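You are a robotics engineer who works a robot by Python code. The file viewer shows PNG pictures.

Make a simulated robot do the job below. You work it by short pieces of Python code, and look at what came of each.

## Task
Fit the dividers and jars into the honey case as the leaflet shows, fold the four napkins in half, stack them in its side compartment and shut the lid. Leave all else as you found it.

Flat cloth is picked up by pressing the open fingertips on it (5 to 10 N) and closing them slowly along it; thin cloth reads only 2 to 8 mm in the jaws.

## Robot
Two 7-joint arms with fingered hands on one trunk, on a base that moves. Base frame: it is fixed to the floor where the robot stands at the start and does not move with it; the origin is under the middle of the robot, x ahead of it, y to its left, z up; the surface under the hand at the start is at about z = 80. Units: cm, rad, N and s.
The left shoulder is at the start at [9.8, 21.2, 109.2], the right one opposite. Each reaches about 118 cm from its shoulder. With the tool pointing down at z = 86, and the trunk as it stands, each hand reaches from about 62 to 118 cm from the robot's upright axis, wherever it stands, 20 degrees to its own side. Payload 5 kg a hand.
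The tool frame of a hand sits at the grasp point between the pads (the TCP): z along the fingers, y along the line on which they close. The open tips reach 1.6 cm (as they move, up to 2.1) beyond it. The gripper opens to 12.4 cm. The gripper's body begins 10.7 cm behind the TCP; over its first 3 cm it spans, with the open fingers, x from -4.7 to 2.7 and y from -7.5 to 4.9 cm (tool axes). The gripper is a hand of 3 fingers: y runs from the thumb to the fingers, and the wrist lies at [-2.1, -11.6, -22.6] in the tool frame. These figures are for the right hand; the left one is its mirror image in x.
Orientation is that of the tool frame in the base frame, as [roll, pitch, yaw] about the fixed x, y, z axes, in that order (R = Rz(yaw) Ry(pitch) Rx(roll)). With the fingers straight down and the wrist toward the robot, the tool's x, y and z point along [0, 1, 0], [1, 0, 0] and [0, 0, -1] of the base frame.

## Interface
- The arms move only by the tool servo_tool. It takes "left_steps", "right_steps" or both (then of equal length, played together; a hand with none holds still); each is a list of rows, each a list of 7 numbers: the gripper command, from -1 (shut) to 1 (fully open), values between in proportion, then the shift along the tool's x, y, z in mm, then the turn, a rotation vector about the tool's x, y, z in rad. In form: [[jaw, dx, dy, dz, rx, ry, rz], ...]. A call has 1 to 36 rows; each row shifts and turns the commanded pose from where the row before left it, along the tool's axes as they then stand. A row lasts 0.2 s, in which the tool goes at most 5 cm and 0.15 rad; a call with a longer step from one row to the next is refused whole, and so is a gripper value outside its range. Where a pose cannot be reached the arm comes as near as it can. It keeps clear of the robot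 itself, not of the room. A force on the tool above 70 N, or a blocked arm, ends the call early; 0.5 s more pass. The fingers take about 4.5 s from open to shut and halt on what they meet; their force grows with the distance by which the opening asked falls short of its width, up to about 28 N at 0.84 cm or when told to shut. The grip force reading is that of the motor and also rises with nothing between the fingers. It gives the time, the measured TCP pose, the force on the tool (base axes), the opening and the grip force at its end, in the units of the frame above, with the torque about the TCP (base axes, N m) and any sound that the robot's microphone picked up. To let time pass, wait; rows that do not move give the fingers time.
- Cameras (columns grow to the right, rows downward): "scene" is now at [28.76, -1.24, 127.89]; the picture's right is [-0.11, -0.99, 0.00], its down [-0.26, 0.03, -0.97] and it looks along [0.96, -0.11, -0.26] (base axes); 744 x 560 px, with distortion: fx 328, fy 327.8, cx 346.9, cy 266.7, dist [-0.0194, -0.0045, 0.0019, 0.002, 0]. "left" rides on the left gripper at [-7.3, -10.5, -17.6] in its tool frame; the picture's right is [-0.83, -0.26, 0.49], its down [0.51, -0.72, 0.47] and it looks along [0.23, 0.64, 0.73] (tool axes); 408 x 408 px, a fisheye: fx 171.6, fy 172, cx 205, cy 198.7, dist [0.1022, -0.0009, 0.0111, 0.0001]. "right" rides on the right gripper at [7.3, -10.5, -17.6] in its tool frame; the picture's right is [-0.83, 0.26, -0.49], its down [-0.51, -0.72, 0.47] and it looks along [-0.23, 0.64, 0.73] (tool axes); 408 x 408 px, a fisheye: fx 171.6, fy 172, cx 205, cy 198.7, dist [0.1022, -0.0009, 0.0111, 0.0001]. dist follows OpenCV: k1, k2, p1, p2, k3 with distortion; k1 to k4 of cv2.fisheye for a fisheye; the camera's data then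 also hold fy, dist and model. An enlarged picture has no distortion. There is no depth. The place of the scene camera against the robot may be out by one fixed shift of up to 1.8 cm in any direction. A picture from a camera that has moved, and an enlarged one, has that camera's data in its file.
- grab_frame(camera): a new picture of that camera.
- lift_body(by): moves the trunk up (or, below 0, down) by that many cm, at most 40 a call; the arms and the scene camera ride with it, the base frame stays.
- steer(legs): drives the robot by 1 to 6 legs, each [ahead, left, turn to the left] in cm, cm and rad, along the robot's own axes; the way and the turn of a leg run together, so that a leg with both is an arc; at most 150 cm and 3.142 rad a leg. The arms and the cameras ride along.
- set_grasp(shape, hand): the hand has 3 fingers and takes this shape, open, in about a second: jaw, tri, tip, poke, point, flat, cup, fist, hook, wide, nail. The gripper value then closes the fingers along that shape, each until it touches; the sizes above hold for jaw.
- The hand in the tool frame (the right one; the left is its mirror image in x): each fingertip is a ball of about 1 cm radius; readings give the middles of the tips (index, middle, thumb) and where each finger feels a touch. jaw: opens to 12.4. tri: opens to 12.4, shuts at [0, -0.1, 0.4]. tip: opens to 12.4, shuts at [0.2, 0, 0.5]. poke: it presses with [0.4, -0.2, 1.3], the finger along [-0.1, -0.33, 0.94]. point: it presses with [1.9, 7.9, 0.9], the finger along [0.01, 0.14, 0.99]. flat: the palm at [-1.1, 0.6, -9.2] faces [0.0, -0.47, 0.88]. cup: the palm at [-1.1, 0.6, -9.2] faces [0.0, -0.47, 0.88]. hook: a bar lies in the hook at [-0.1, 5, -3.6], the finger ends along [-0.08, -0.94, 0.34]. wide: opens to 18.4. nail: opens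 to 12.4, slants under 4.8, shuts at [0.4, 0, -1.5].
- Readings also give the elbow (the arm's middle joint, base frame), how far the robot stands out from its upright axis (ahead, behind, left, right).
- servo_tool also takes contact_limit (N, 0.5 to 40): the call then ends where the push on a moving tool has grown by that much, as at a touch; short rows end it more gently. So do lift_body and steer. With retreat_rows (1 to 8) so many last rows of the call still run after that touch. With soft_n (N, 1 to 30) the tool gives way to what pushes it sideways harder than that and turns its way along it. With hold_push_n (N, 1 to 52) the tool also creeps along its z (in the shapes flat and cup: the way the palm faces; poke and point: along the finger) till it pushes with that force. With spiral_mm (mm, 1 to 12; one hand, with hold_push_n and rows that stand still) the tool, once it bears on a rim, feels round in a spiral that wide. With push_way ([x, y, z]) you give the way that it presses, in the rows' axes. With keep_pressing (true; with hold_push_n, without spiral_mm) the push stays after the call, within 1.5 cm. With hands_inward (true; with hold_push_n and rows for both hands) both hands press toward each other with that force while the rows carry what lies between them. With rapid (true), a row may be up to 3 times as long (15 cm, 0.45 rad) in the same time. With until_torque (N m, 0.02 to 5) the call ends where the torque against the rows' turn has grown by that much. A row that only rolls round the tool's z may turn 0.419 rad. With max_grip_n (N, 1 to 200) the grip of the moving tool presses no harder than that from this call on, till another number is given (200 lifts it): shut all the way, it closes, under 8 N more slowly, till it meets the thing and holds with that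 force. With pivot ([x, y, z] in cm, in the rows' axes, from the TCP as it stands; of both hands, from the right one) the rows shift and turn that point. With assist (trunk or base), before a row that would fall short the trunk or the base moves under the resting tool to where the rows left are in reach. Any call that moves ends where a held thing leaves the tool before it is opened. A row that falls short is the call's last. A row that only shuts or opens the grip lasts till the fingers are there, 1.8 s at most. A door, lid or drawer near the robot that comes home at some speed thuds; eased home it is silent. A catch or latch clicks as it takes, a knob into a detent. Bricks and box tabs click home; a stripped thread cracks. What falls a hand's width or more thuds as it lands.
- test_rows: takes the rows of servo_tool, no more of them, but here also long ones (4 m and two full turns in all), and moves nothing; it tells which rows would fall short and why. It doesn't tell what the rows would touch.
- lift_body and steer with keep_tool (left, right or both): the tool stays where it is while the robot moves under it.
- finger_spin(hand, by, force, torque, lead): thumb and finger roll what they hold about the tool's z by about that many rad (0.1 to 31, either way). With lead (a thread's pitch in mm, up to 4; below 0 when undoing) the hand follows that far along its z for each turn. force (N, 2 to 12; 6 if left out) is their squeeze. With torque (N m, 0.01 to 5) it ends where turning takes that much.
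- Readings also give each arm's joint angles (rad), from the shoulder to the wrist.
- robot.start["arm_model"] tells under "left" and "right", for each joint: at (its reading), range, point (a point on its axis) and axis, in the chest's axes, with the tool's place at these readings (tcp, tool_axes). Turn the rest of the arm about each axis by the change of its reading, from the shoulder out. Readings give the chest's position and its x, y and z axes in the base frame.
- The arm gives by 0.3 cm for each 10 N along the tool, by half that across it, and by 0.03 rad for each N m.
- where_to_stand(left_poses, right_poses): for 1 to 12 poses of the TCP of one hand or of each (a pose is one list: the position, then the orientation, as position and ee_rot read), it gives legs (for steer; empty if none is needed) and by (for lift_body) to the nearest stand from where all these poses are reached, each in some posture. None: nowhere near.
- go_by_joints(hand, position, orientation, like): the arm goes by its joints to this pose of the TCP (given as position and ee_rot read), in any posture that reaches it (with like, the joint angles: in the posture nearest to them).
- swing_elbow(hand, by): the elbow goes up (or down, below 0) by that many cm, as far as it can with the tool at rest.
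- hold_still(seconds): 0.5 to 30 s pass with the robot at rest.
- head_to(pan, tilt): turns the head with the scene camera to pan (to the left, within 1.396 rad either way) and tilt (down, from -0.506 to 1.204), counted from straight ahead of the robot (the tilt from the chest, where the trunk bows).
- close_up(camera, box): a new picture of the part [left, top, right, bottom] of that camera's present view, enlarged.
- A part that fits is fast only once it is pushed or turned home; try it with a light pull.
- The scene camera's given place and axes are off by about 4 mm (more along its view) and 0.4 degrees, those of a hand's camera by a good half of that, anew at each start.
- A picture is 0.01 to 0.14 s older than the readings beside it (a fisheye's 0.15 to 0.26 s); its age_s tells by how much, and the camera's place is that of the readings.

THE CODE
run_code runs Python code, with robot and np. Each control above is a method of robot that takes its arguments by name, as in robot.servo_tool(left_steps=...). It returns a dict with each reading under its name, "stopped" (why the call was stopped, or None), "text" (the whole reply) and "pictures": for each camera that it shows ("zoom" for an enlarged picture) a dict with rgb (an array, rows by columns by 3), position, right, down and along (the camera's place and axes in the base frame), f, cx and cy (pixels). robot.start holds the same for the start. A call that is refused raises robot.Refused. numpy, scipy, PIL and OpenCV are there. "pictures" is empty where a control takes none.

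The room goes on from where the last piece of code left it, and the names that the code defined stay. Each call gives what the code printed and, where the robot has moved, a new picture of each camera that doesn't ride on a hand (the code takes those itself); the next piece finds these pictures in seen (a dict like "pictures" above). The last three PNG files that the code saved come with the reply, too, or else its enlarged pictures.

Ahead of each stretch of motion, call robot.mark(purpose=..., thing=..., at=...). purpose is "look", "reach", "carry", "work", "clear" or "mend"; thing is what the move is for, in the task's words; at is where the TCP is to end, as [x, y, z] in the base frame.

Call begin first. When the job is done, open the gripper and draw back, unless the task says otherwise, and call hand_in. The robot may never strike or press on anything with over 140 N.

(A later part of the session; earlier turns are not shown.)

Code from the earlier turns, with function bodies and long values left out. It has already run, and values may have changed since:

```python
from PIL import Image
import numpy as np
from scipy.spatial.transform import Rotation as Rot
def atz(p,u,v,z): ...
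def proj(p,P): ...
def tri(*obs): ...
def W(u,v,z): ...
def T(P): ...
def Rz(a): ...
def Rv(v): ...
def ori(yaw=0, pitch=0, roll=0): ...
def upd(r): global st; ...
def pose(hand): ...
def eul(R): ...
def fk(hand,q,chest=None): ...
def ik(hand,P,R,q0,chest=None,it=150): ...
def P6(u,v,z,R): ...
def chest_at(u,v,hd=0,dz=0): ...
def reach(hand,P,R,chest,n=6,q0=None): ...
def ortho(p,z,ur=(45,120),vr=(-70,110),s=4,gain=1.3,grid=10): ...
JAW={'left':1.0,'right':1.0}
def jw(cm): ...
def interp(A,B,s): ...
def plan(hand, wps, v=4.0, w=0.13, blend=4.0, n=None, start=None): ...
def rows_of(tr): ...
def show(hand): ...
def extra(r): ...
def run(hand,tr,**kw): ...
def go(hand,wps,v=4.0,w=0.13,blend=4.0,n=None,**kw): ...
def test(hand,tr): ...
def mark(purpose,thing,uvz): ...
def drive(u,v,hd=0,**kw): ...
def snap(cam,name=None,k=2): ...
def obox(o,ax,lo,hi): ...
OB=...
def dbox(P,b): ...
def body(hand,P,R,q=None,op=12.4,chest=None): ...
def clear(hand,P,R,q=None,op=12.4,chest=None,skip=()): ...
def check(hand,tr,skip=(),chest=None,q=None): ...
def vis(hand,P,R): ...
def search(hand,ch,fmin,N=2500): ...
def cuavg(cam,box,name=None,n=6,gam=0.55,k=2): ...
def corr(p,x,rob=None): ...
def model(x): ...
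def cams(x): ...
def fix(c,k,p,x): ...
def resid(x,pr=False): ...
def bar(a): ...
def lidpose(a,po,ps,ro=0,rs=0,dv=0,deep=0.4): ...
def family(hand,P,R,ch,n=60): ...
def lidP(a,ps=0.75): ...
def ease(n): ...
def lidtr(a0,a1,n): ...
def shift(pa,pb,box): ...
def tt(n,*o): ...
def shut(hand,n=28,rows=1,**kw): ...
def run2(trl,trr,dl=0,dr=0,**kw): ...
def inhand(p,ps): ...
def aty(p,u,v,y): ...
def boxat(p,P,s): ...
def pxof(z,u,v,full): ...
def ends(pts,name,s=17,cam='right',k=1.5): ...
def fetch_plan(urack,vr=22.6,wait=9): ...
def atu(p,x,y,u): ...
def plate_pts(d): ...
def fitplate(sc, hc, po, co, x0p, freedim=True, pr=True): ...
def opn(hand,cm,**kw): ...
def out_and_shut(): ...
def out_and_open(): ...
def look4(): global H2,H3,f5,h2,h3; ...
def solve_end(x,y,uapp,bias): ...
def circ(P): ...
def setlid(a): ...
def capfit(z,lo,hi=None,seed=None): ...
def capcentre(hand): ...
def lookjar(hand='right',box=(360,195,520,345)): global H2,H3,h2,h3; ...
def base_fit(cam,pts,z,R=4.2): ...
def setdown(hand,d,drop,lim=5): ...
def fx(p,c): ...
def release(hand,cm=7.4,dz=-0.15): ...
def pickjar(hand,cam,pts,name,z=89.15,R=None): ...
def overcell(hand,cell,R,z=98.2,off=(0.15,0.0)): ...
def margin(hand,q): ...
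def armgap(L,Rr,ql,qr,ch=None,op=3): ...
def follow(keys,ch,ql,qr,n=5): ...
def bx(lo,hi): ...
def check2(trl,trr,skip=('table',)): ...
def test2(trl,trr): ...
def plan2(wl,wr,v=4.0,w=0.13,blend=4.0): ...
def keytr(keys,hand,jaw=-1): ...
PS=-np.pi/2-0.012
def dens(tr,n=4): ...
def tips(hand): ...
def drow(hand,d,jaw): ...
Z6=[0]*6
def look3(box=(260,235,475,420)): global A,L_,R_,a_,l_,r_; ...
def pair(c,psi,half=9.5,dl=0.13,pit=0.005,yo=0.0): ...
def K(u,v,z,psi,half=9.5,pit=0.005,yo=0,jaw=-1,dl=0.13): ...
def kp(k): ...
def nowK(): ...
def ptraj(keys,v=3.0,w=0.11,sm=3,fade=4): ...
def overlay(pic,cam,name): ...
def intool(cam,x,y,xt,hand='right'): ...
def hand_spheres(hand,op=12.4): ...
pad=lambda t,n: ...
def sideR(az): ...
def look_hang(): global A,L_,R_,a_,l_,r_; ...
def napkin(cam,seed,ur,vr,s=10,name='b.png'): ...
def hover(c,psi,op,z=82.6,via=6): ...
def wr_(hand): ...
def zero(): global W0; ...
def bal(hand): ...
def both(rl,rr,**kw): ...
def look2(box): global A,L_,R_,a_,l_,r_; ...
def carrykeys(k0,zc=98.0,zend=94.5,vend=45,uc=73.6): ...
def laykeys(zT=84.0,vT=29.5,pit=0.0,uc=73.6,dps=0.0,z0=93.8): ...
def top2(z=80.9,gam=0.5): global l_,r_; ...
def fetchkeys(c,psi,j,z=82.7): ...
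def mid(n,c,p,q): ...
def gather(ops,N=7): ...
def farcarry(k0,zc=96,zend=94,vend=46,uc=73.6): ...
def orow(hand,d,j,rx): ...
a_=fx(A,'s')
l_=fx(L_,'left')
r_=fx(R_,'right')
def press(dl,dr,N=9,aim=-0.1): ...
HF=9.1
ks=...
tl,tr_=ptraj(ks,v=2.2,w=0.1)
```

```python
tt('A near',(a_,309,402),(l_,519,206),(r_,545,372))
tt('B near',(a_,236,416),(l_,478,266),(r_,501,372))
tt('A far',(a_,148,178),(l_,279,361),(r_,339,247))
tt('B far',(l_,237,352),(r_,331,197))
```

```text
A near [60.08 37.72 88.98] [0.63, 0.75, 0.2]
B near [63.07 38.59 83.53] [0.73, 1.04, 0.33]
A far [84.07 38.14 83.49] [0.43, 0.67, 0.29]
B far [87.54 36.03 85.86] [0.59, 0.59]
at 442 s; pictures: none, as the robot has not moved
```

```python
def hk(u,v,z,yaw,pit,j=-1): return np.array([u,v,z,yaw,pit,j],float)
def nowh(h):
    p,R=pose(h); y=T(R[:,1]); return hk(*T(p),np.arctan2(y[1],y[0]),np.arcsin(y[2]),JAW[h])
def htraj(h,keys,ns,sm=1):
    P=[nowh(h)]+list(keys); Q=[P[0]]
    for a,b,n in zip(P[:-1],P[1:],ns): Q+=[a+(b-a)*(i+1)/n for i in range(n)]
    Q=np.array(Q)
    for _ in range(sm):
        Q2=Q.copy(); Q2[1:-1]=0.25*Q[:-2]+0.5*Q[1:-1]+0.25*Q[2:]; Q=Q2
    p0,R0=pose(h); dr=Rot.from_matrix(R0@ori(Q[0][3],Q[0][4]).T).as_rotvec(); N=len(Q)-1
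    return [(p0,R0,JAW[h])]+[(W(*k[:3]),Rv(dr*max(0,1-(i+1)/min(4,N)))@ori(k[3],k[4]),float(k[5])) for i,k in enumerate(Q[1:])]
print(nowh('left'),nowh('right'),T(ori(-1.6,0.2)[:,1]),T(ori(-1.6,0.2)[:,2]))
YL,YR=nowh('left')[3],nowh('right')[3]
tl=htraj('left',[hk(81.4,35.2,97.2,YL,0.04),hk(81.5,35.2,95.3,YL,0.06),hk(81.9,35.2,92.9,YL,0.1)],[4,2,3])
tr_=htraj('right',[hk(63.7,35.3,93.9,YR,0.12),hk(63.8,35.5,92.0,YR,0.17),hk(63.8,35.6,90.7,YR,0.2)],[4,2,3])
check2(tl,tr_)
```

```text
[82.33 35.22 97.26 -1.63  0.04 -1.  ] [64.28 35.28 97.92 -1.37  0.04 -1.  ] [-0.03 -0.98  0.2 ] [-0.01 -0.2  -0.98]
9 rows; ik err 0.01 {} q [ 2.23  0.21 -1.51  1.35  1.99 -1.   -0.61]
9 rows; ik err 0.03 {'wL': 4.0, 'wF': 4.4} q [ 2.69  0.69 -2.08  2.28 -1.64  2.01 -0.31]
arm gap 1.9
at 442 s; pictures: none, as the robot has not moved
```

```python
run2(tl,tr_,max_grip_n=20); look2((440,190,680,400))
```

```text
> left joints allow a turn about the tool's z of: [2.094, -1.92]
  > right joints allow a turn about the tool's z of: [0.873, -2.269]
left t 444.7 uvz [81.96 35.11 92.86] y [-0.06 -0.99  0.1 ] z [-0.   -0.1  -0.99] F [-0.1  -0.58  0.3 ] Tq [ 0.15 -0.02  0.  ] open 0.0 grip 19.9 elbow [ 62.7   87.14 111.18] q [ 2.23  0.21 -1.52  1.35  1.99 -0.99 -0.62] stop None
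right t 444.7 uvz [63.83 35.57 90.8 ] y [ 0.19 -0.96  0.2 ] z [ 0.04 -0.2  -0.98] F [-0.04 -0.45 -0.2 ] Tq [0.05 0.01 0.03] open 0.0 grip 19.8 elbow [ 50.92   9.88 125.99] q [ 2.68  0.69 -2.08  2.28 -1.64  2.01 -0.31] stop None
at 445 s; pictures: scene, a.png, l.png, r.png
```

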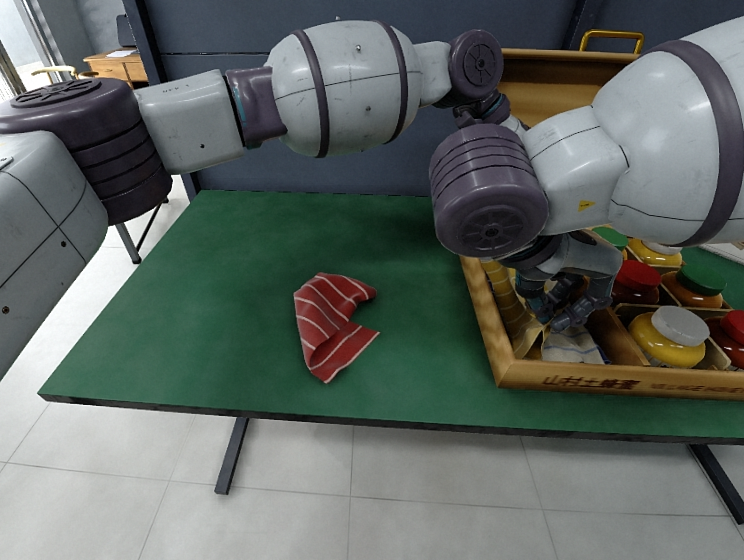

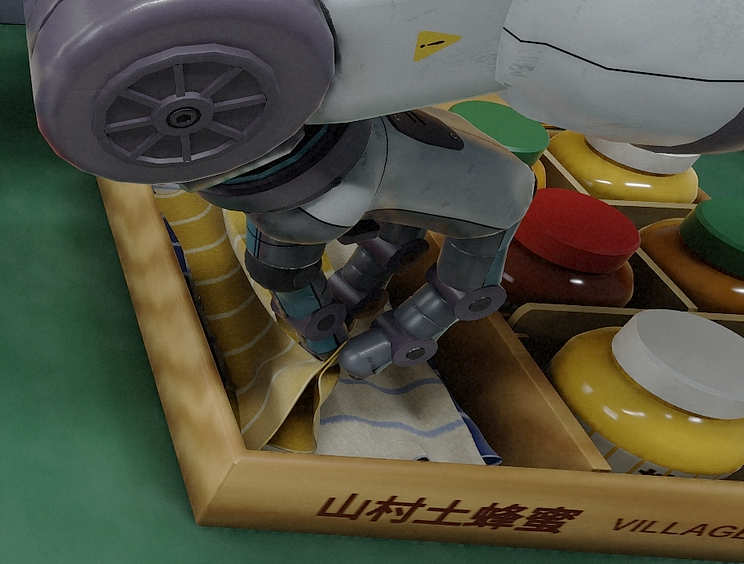

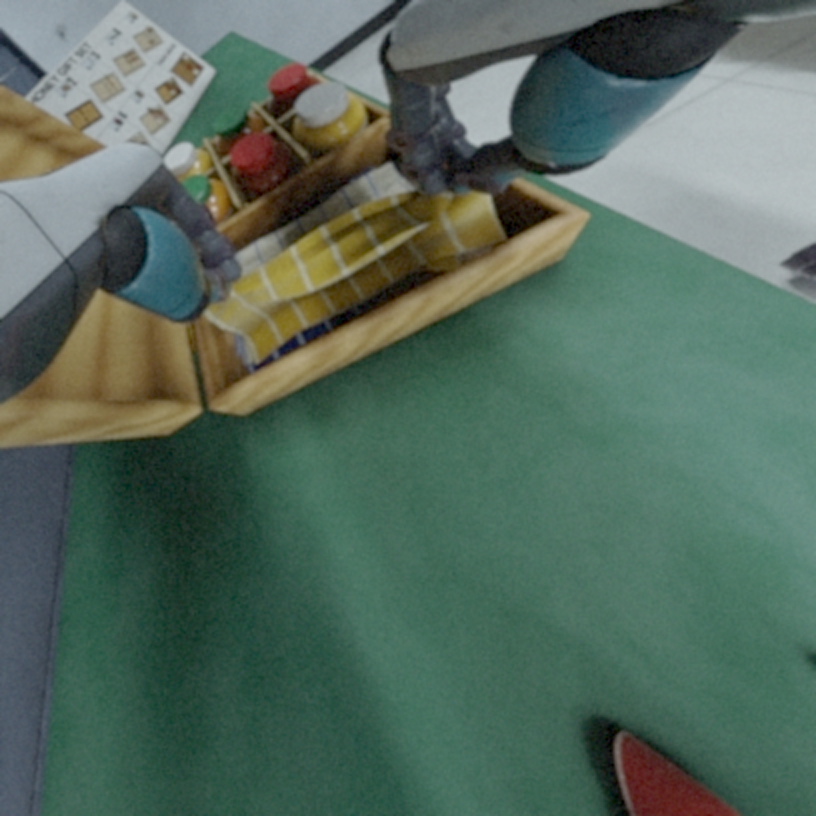

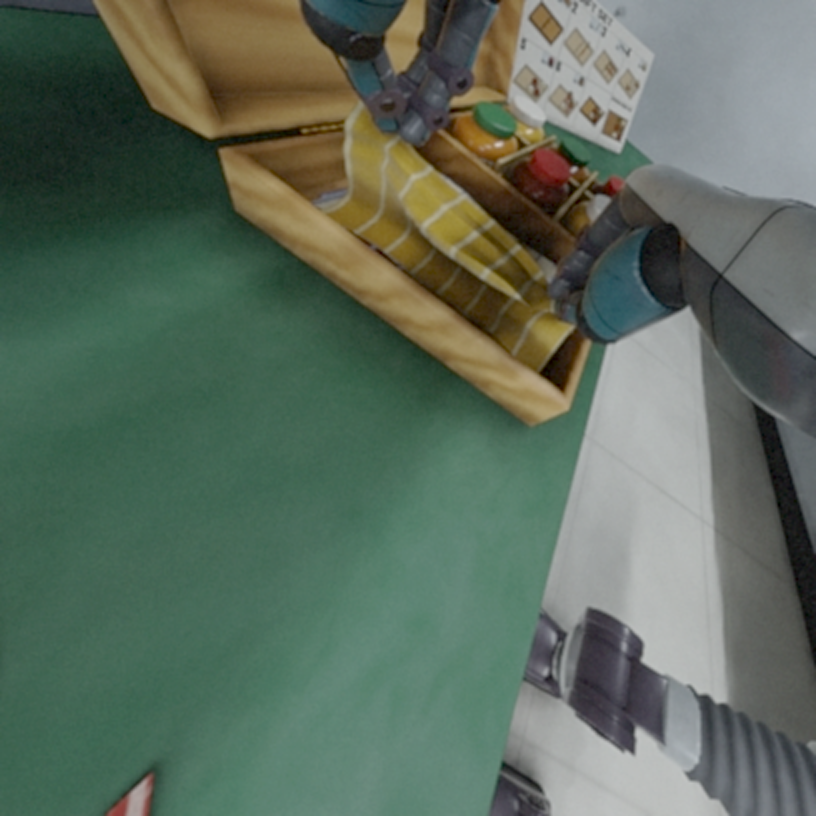

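```python
tl=htraj('left',[hk(82.2,31.9,91,YL,0.15),hk(82.4,29.1,88,YL,0.22),hk(82.4,27.6,85.1,YL,0.27)],[3,3,3])
tr_=htraj('right',[hk(64.0,33.0,89.3,YR,0.2),hk(64.2,30.9,87.2,YR,0.22),hk(64.2,29.6,85.5,YR,0.24)],[3,3,3])
check2(tl,tr_)
run2(tl,tr_,max_grip_n=20); top2(82.2)
Image.fromarray(l_['rgb']).save('l.png'); Image.fromarray(r_['rgb']).save('r.png')
```

```text
9 rows; ik err 0.03 {'lid': 2.6, 'wL': 5.9, 'wR': 3.3, 'part': 2.0, 'pML': 5.5, 'pRL': 2.6} q [ 2.07  0.12 -1.49  1.25  1.99 -0.83 -0.74]
9 rows; ik err 0.02 {'wL': 4.1, 'wF': 2.6, 'part': 3.8, 'pFL': 3.9} q [ 2.65  0.78 -2.2   2.3  -1.82  1.98 -0.35]
arm gap 3.2
  > left joints allow a turn about the tool's z of: [1.396, -0.524]
  > right joints allow a turn about the tool's z of: [3.84, -2.094]
left t 447.4 uvz [82.39 27.61 85.17] y [-0.06 -0.96  0.27] z [-0.01 -0.27 -0.96] F [-0.17 -0.93 -0.2 ] Tq [ 0.1  -0.    0.01] open 0.0 grip 20.1 elbow [ 62.8   82.78 102.99] q [ 2.06  0.12 -1.48  1.25  1.98 -0.83 -0.73] stop None
right t 447.4 uvz [64.19 29.66 85.49] y [ 0.19 -0.95  0.24] z [ 0.05 -0.23 -0.97] F [-0.21 -0.3   0.  ] Tq [0.04 0.01 0.03] open 0.0 grip 20.1 elbow [ 49.18   6.32 122.79] q [ 2.64  0.78 -2.2   2.3  -1.82  1.98 -0.35] stop None
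at 448 s; pictures: scene, a.png, l.png, r.png
```

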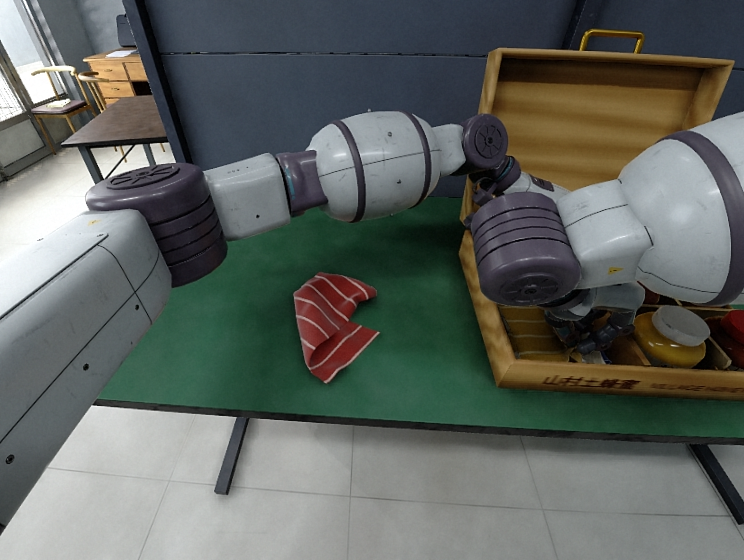

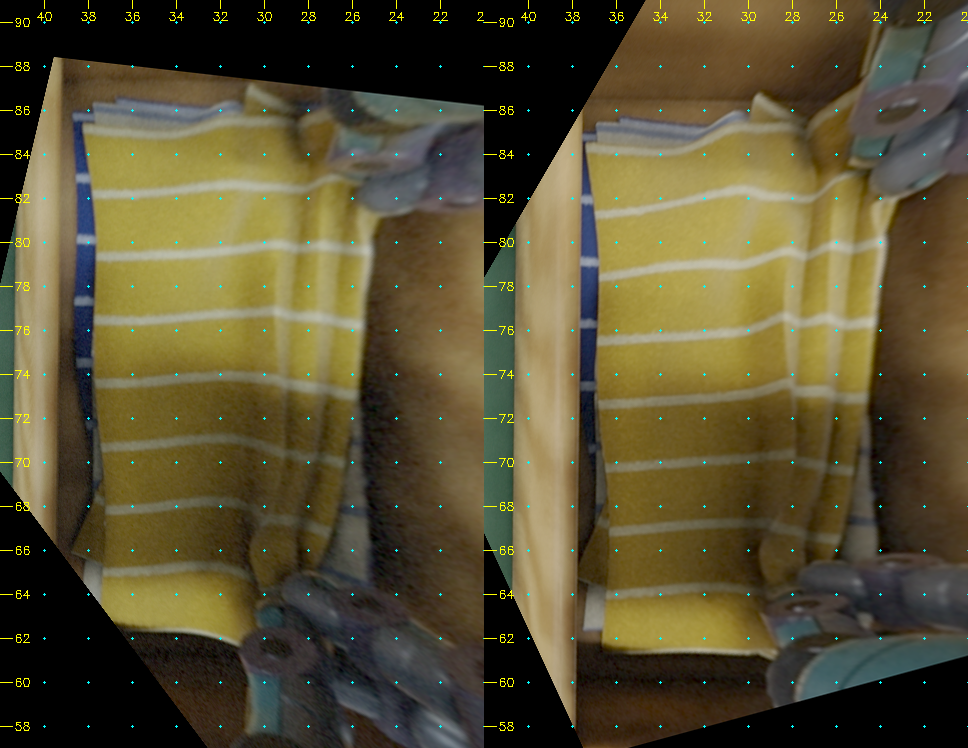

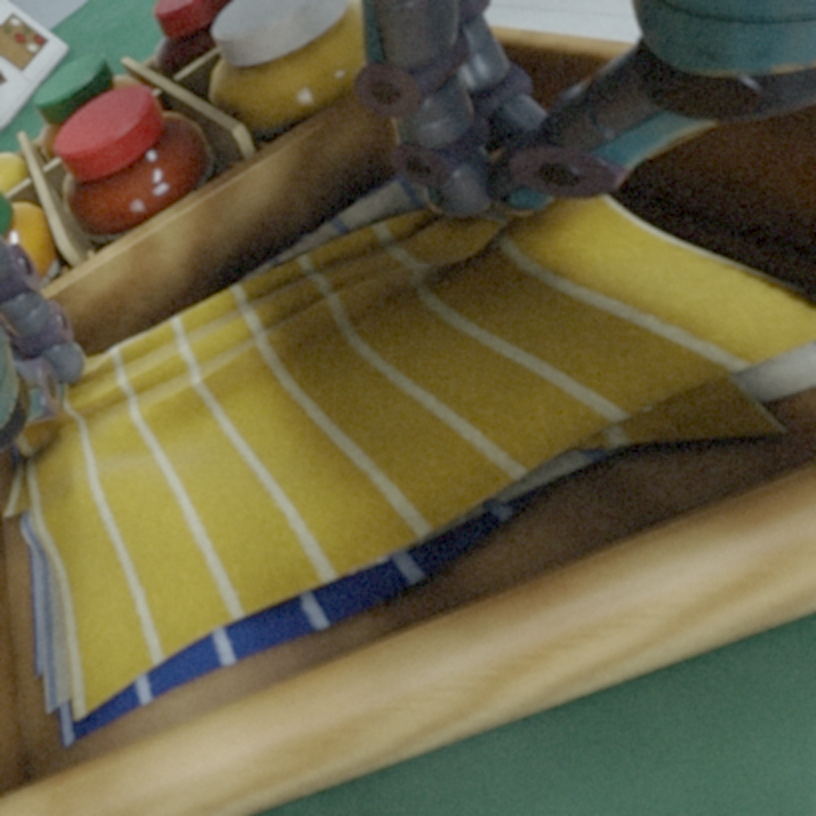

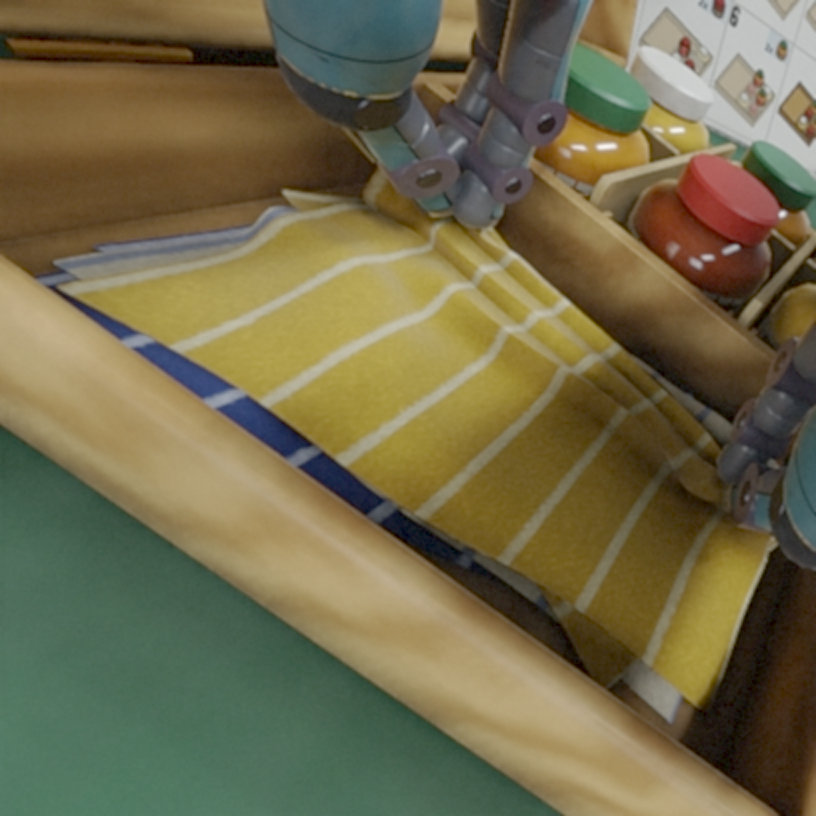

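```python
Rz_=cuavg('right',[70,150,130,200],'r.png',n=3,gam=0.5,k=2)
Lz_=cuavg('left',[160,200,230,290],'l.png',n=3,gam=0.5,k=2)
tt('Bfar',(l_,5,517),(r_,281,190)); tt('Afar',(l_,80,720),(r_,60,288)); tt('Bnear',(l_,786,432),(r_,607,690))
```

```text
Bfar [87.8  29.38 81.14] [0.53, 0.53]
Afar [85.69 37.42 80.99] [0.56, 0.56]
Bnear [64.63 37.77 80.56] [0.64, 0.64]
at 448 s; pictures: r.png, l.png
```

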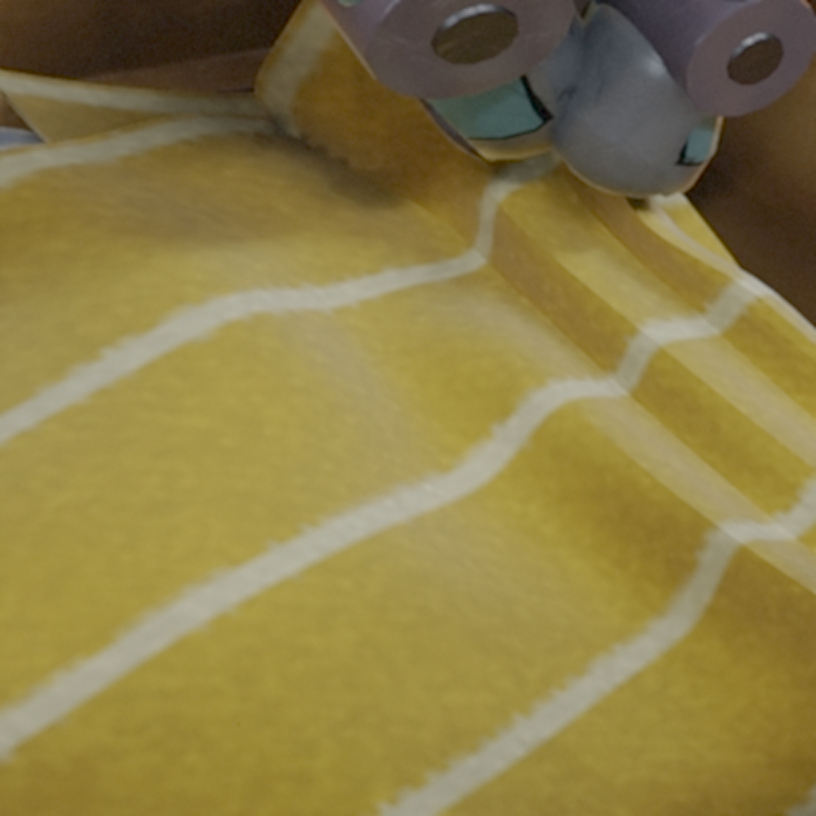

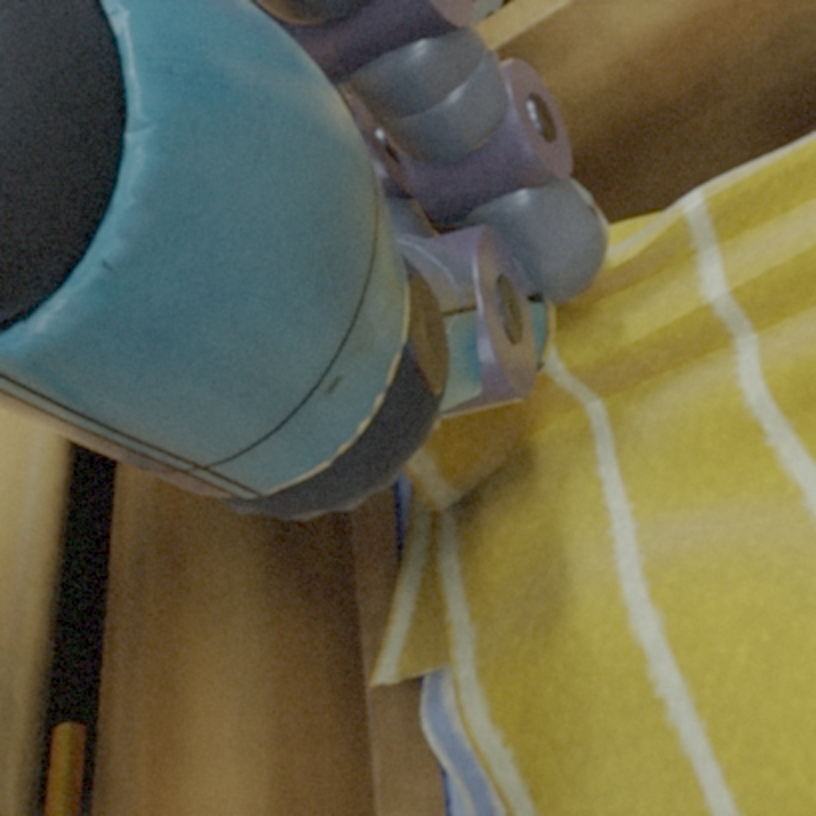

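```python
def Kr(s,z,dpsi,pit,c0=(90,68),p0=-0.35): return K(c0[0]+s*np.cos(p0),c0[1]+s*np.sin(p0),z,p0+dpsi,HF,pit,0)
ks1=[K(73.3,31,90,PS,HF,0.15,0.08),K(73.3,33.5,96,PS,HF,0.05,0.08),K(73.3,34.5,102,PS,HF,0.005,0.08),K(73.6,45,102,PS,HF,0.005,0.08),K(77,56,100,-1.0,HF,0.005,0.05),K(84,65,99,-0.35,HF,0.005,0.02),Kr(0,97.5,0.35,0.005),Kr(0,95,0.35,0.02)]
tl,tr_=ptraj(ks1,v=3.0,w=0.12); print(len(tl)); check2(tl,tr_)
```

```text
27
26 rows; ik err 0.03 {'lid': 2.7, 'wL': 5.9, 'wR': 3.3, 'part': 2.1, 'pML': 5.6, 'pRL': 2.7} q [ 2.53  0.83 -1.84  1.78  1.26 -1.06  0.93]
26 rows; ik err 0.03 {'wL': 4.8, 'wF': 2.6, 'part': 3.9, 'pFL': 4.0} q [ 2.54  0.53 -1.84  1.71 -1.91  1.13 -1.96]
arm gap 1.9
at 448 s; pictures: none, as the robot has not moved
```

```python
mark('mend','yellow napkin',(99.6,64.5,82.8))
run2(tl,tr_,max_grip_n=20)
A=cuavg('scene',[230,130,470,310],'a.png',n=1,gam=0.7,k=1); a_=fx(A,'s')
B_=cuavg('scene',[450,220,630,380],'b.png',n=2,gam=0.6,k=1)
```

```text
> left joints allow a turn about the tool's z of: [3.316, -2.618]
  > right joints allow a turn about the tool's z of: [5.411, -0.698]
left t 453.4 uvz [90.23 77.08 95.13] y [ 0.99 -0.13  0.02] z [ 0.02 -0.   -1.  ] F [-0.6  -0.66  0.1 ] Tq [ 0.08 -0.07  0.05] open 0.0 grip 20.2 elbow [ 48.53 113.15 119.7 ] q [ 2.53  0.83 -1.84  1.77  1.27 -1.05  0.93] stop None
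right t 453.4 uvz [89.98 58.95 95.65] y [0.99 0.13 0.02] z [ 0.02 -0.   -1.  ] F [-0.08 -0.35  0.  ] Tq [0.06 0.   0.02] open 0.0 grip 20.1 elbow [ 56.95  16.66 121.2 ] q [ 2.5   0.53 -1.79  1.71 -1.93  1.16 -1.98] stop None
at 454 s; pictures: scene, a.png, b.png
```

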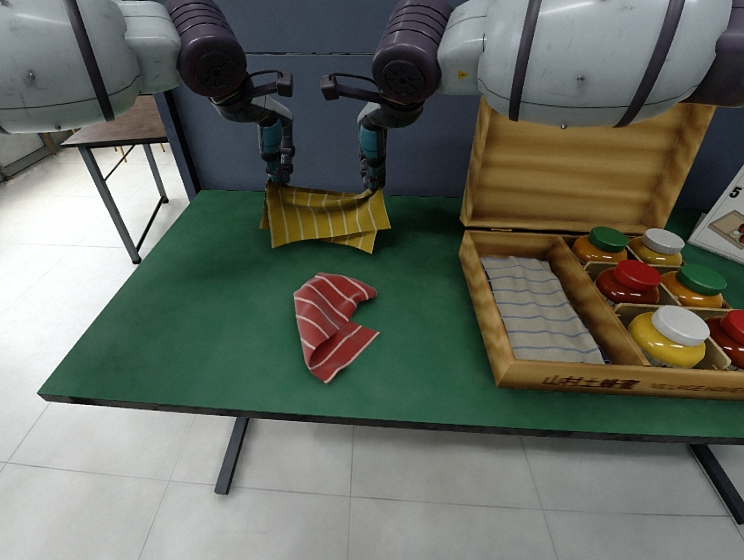

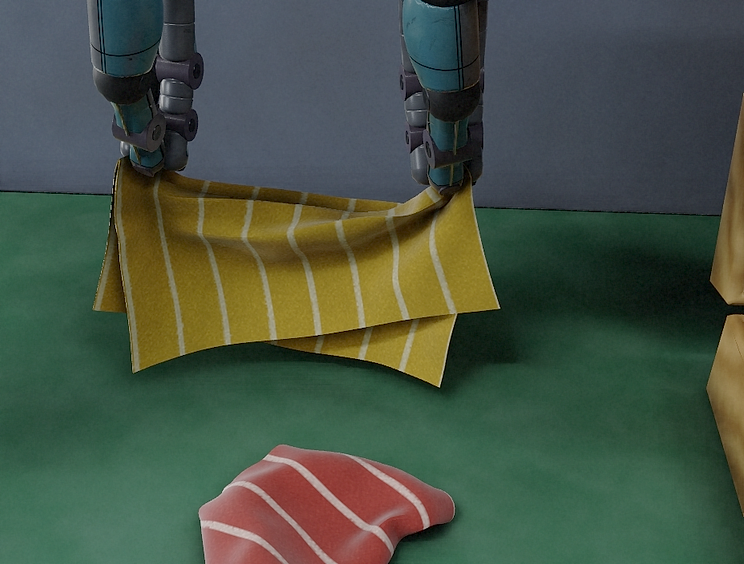

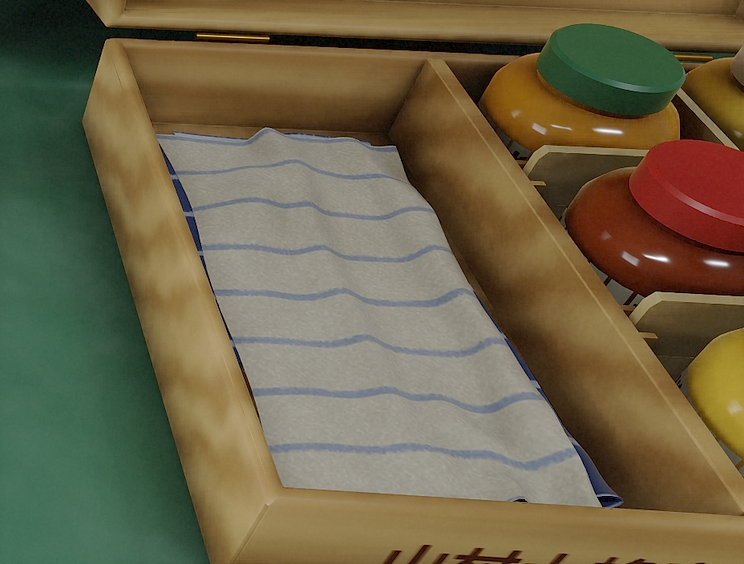

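```python
ks2=[Kr(0.5,91.6,0.29,0.1),Kr(1.9,88.2,0.12,0.17),Kr(5.5,86.0,0.02,0.2),Kr(8.7,83.8,-0.08,0.15),Kr(10.4,82.6,-0.14,0.1)]
tl,tr_=ptraj(ks2,v=1.8,w=0.08); print(len(tl)); check2(tl,tr_)
print([T(t[0]).round(1) for t in tl[::2]]); print([T(t[0]).round(1) for t in tr_[::2]])
run2(tl,tr_,max_grip_n=20)
def look3(box=(230,150,450,315),lb=(170,110,400,340),rb=(8,100,238,330)):
    global a_,l_,r_
    a_=fx(cuavg('scene',box,'a.png',n=1,gam=0.7,k=1),'s'); l_=fx(cuavg('left',lb,'l.png',n=2,gam=0.6,k=2),'left'); r_=fx(cuavg('right',rb,'r.png',n=2,gam=0.6,k=2),'right')
look3()
```

```text
14
13 rows; ik err 0.03 {} q [ 2.27  0.6  -1.82  1.25  1.67 -0.65  0.01]
13 rows; ik err 0.04 {} q [ 2.35  0.41 -1.88  1.58 -2.2   1.35 -1.46]
arm gap 1.8
[array([90.2, 77.1, 95.1]), array([90.7, 77. , 93. ]), array([92.4, 76.6, 90. ]), array([95. , 75.8, 87.7]), array([97.9, 74.8, 86.1]), array([100.9,  73.7,  84.4]), array([103.5,  72.7,  82.9])]
[array([90. , 58.9, 95.6]), array([89.9, 58.8, 93.6]), array([89.8, 58.6, 90.6]), array([90.4, 58.2, 88.3]), array([92.1, 57.6, 86.7]), array([93.7, 57. , 85. ]), array([95.2, 56.5, 83.5])]
  > left joints allow a turn about the tool's z of: [1.222, -1.745]
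  > right joints allow a turn about the tool's z of: [5.061, -1.047]
left t 457.1 uvz [104.04  72.42  82.57] y [ 0.81 -0.58  0.1 ] z [ 0.09 -0.05 -0.99] F [-0.53 -0.85 -0.1 ] Tq [ 0.11 -0.08  0.1 ] open 0.0 grip 19.8 elbow [ 56.59 104.61 110.98] q [ 2.26  0.6  -1.8   1.25  1.65 -0.66  0.02] stop None
right t 457.1 uvz [95.54 56.33 83.1 ] y [ 0.93 -0.35  0.11] z [ 0.1  -0.05 -0.99] F [ 0.   0.  -0.3] Tq [ 0.01 -0.01  0.01] open 0.0 grip 20.0 elbow [ 60.6   22.18 114.78] q [ 2.34  0.41 -1.88  1.58 -2.21  1.35 -1.45] stop None
at 458 s; pictures: scene, a.png, l.png, r.png
```

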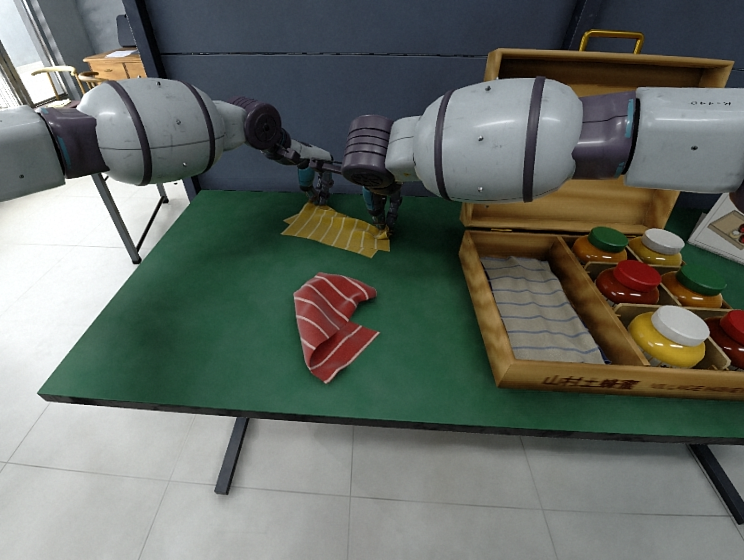

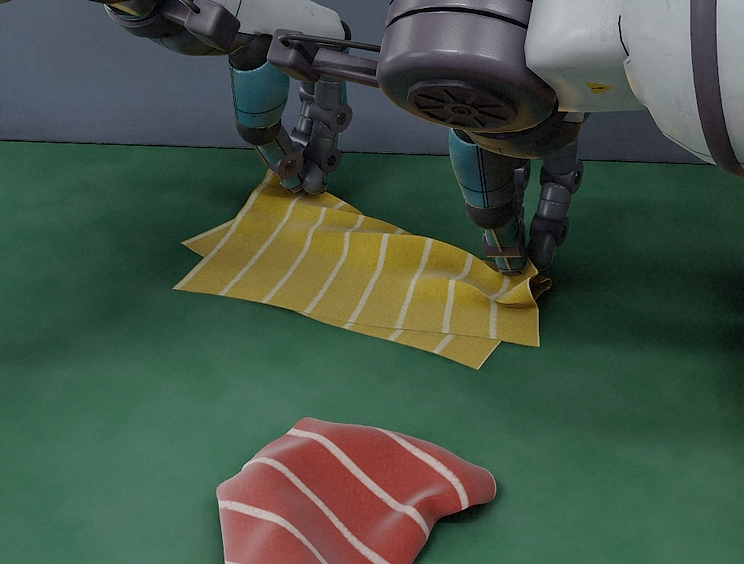

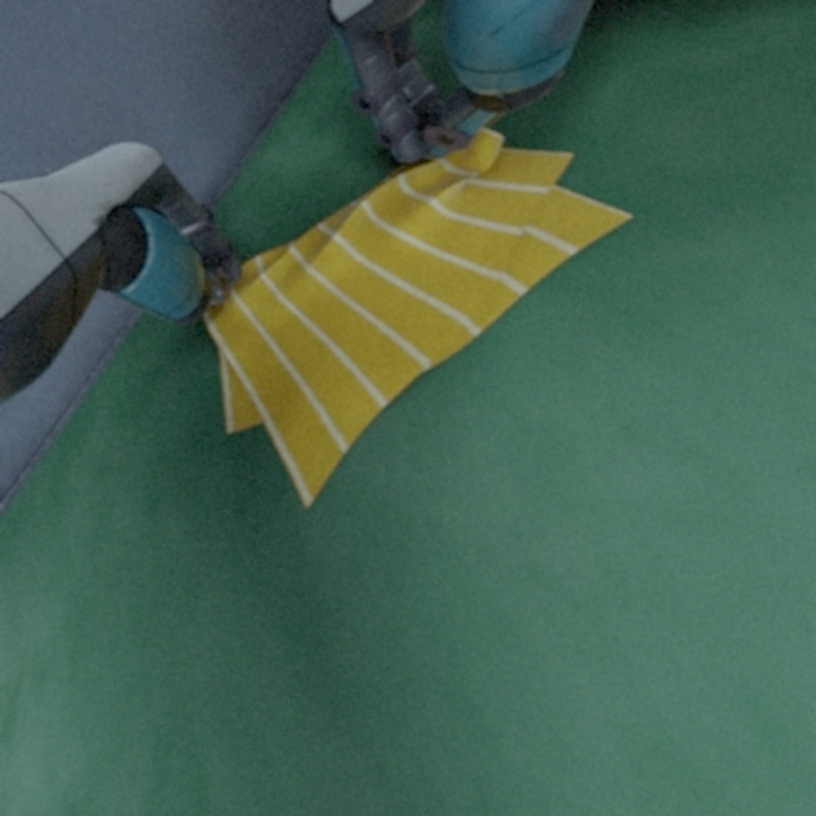

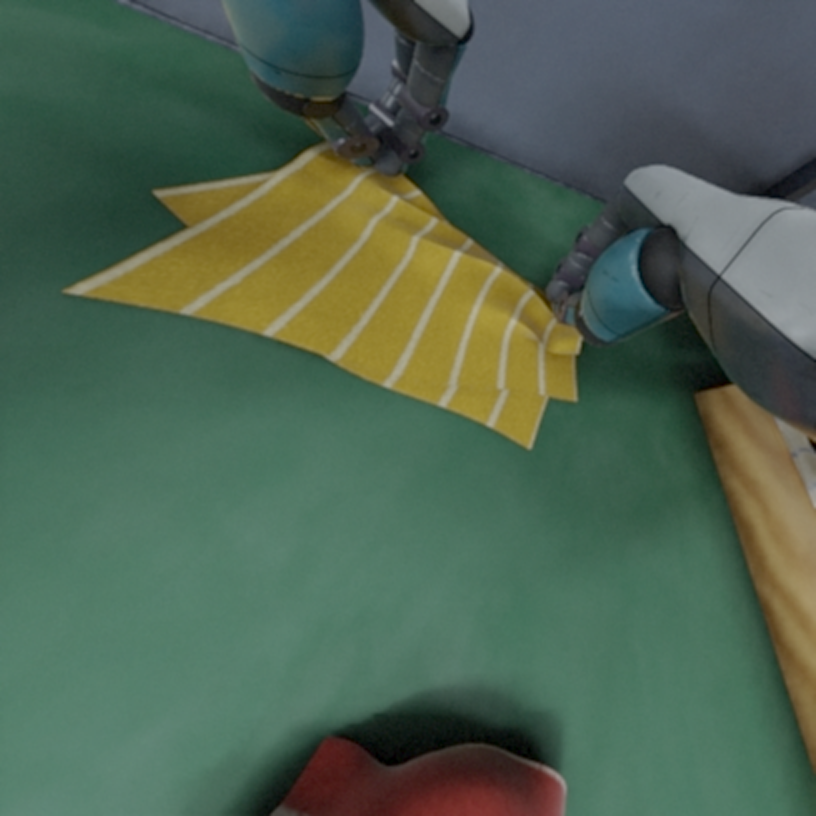

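```python
j=jw(7.5)
both([orow('left',(0,0,0.2),jw(2.5),0),orow('left',(0,0,1.3),jw(5),-0.05),orow('left',(0,0,1.0),j,-0.05)]+[[j]+Z6],
     [orow('right',(0,0,0.2),jw(2.5),0),orow('right',(0,0,1.3),jw(5),-0.05),orow('right',(0,0,1.0),j,-0.05)]+[[j]+Z6])
look3()
```

```text
> left joints allow a turn about the tool's z of: [1.396, 0.0]
  > right joints allow a turn about the tool's z of: [4.887, -1.222]
left t 463.6 uvz [104.06  72.37  85.1 ] y [ 0.79 -0.57  0.2 ] z [ 0.17 -0.1  -0.98] F [-0.27 -0.96 -0.1 ] Tq [ 0.09 -0.04  0.08] open 3.6 grip 0.1 elbow [ 55.29 106.58 111.49] q [ 2.27  0.65 -1.8   1.32  1.62 -0.57  0.05] stop None
right t 463.6 uvz [95.44 56.31 85.6 ] y [ 0.92 -0.35  0.2 ] z [ 0.18 -0.08 -0.98] F [ 0.11 -0.28 -0.3 ] Tq [ 0.04 -0.02  0.02] open 3.74 grip 0.0 elbow [ 60.3   22.08 116.21] q [ 2.38  0.41 -1.9   1.63 -2.28  1.39 -1.4 ] stop None
at 464 s; pictures: scene, a.png, l.png, r.png
```

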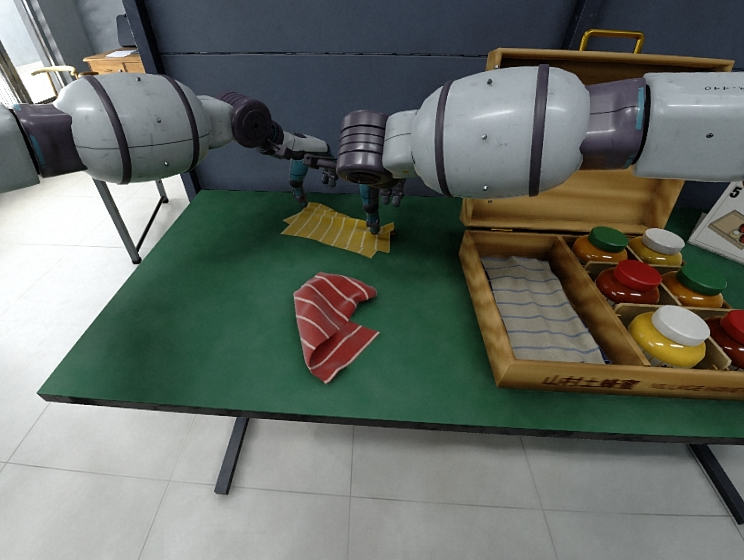

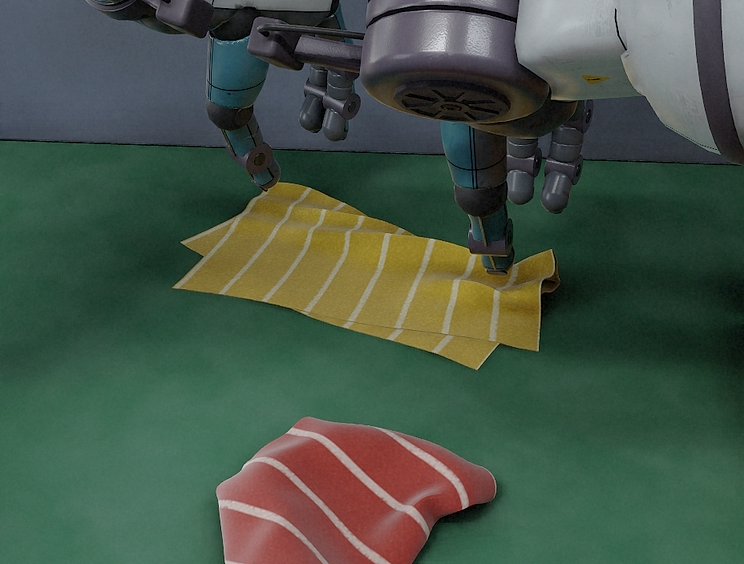

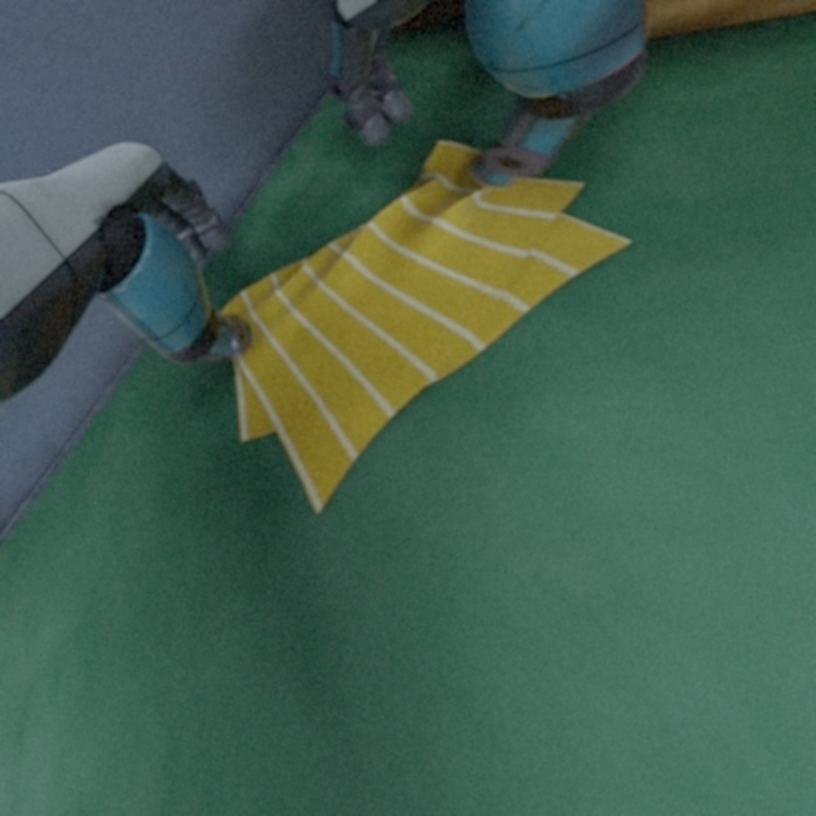

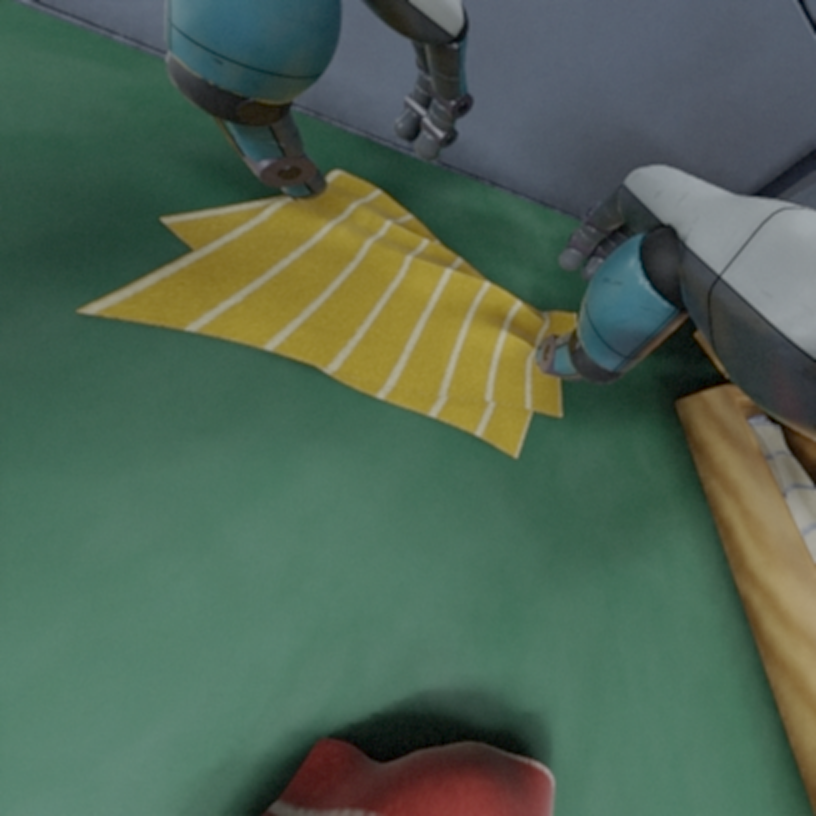

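```python
look3()
ims=[ortho(p,80.1,(82,110),(48,84),s=14,gain=1.0,grid=2) for p in (l_,r_)]
ims.append(ortho(a_,80.1,(82,110),(48,84),s=14,gain=1.0,grid=2))
Image.fromarray(np.vstack([np.hstack(ims[:2]),np.hstack([ims[2],ims[2]*0])])).save('o.png')
for n,pa,pl,pr in (('A left',(173,288),(318,514),(77,312)),('B left',(180,242),(241,441),(160,218)),('A right',(539,351),(585,183),(563,417)),('B right',(477,369),(632,241),(517,458))):
    print(n,T(atz(a_,*pa,80.05)).round(1),T(atz(l_,*pl,80.05)).round(1),T(atz(r_,*pr,80.05)).round(1))
Z1=cuavg('scene',[360,210,410,255],'z1.png',n=3,gam=0.6,k=1); Z2=cuavg('scene',[280,190,350,240],'z2.png',n=3,gam=0.6,k=1)
Image.open('o.png').save('o2.png')
```

```text
A left [93.3 79.  80. ] [93.2 79.7 80. ] [93.6 78.7 80. ]
B left [98.9 79.7 80. ] [98.8 80.3 80. ] [99.2 79.3 80. ]
A right [88.2 54.4 80. ] [88.  55.5 80. ] [88.4 54.2 80. ]
B right [86.1 58.3 80. ] [85.9 59.3 80. ] [86.3 58.1 80. ]
at 464 s; pictures: z1.png, z2.png, o2.png
```

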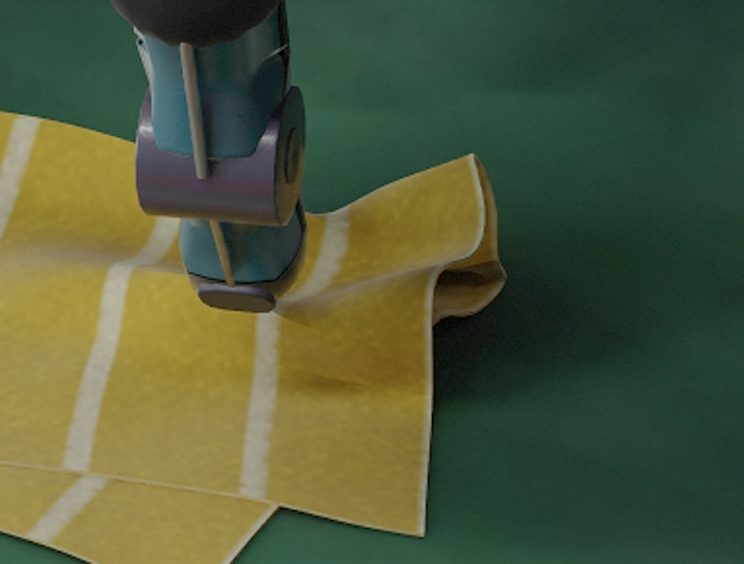

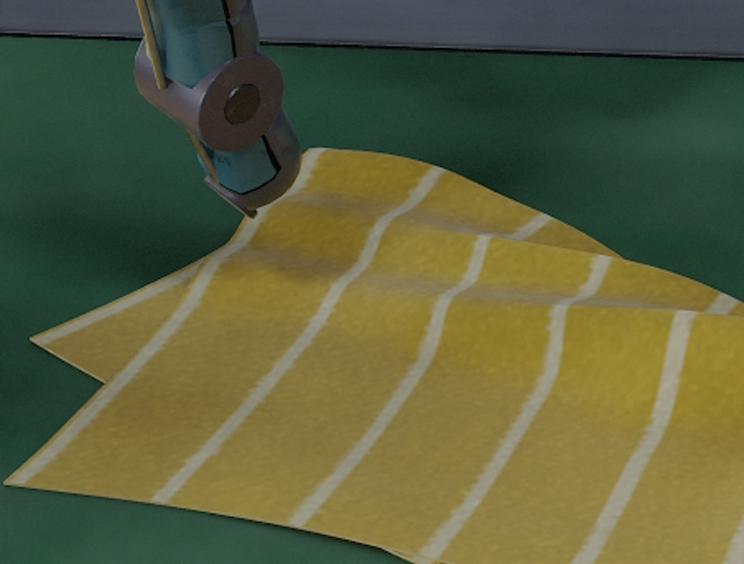

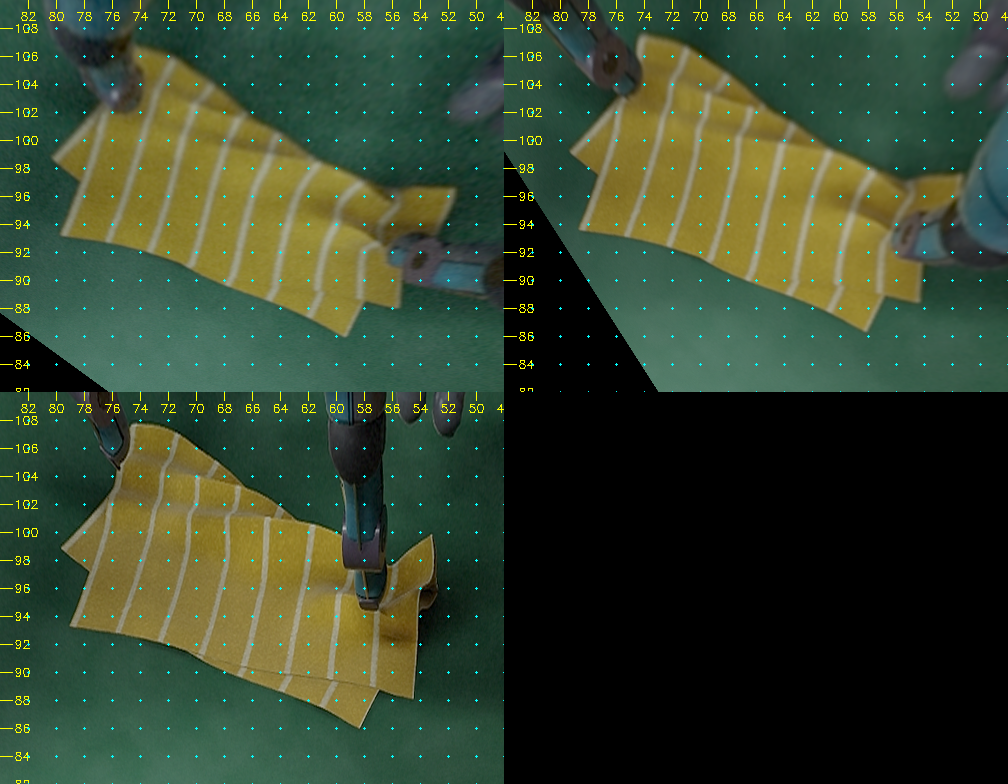

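```python
r=upd(robot.test_rows(left_steps=[[JAW['left']]+Z6])) if False else None
print(tips('left'),tips('right'))
print(OB.keys() if isinstance(OB,dict) else OB)
print(OB['wall'] if isinstance(OB,dict) else '')
```

```text
[[124.28  26.39  85.24]
 [126.28  27.58  85.3 ]
 [121.83  31.73  84.11]] [[112.13  16.11  85.7 ]
 [110.47  14.4   85.69]
 [107.3   19.48  84.72]]
dict_keys(['lid', 'handle', 'wall', 'table', 'leaf', 'post', 'wL', 'wF', 'wR', 'part'])
(array([0., 0., 0.]), array([[1., 0., 0.],
       [0., 1., 0.],
       [0., 0., 1.]]), array([116.3, -90. ,   0. ]), array([130., 115., 250.]))
at 464 s; pictures: none, as the robot has not moved
```

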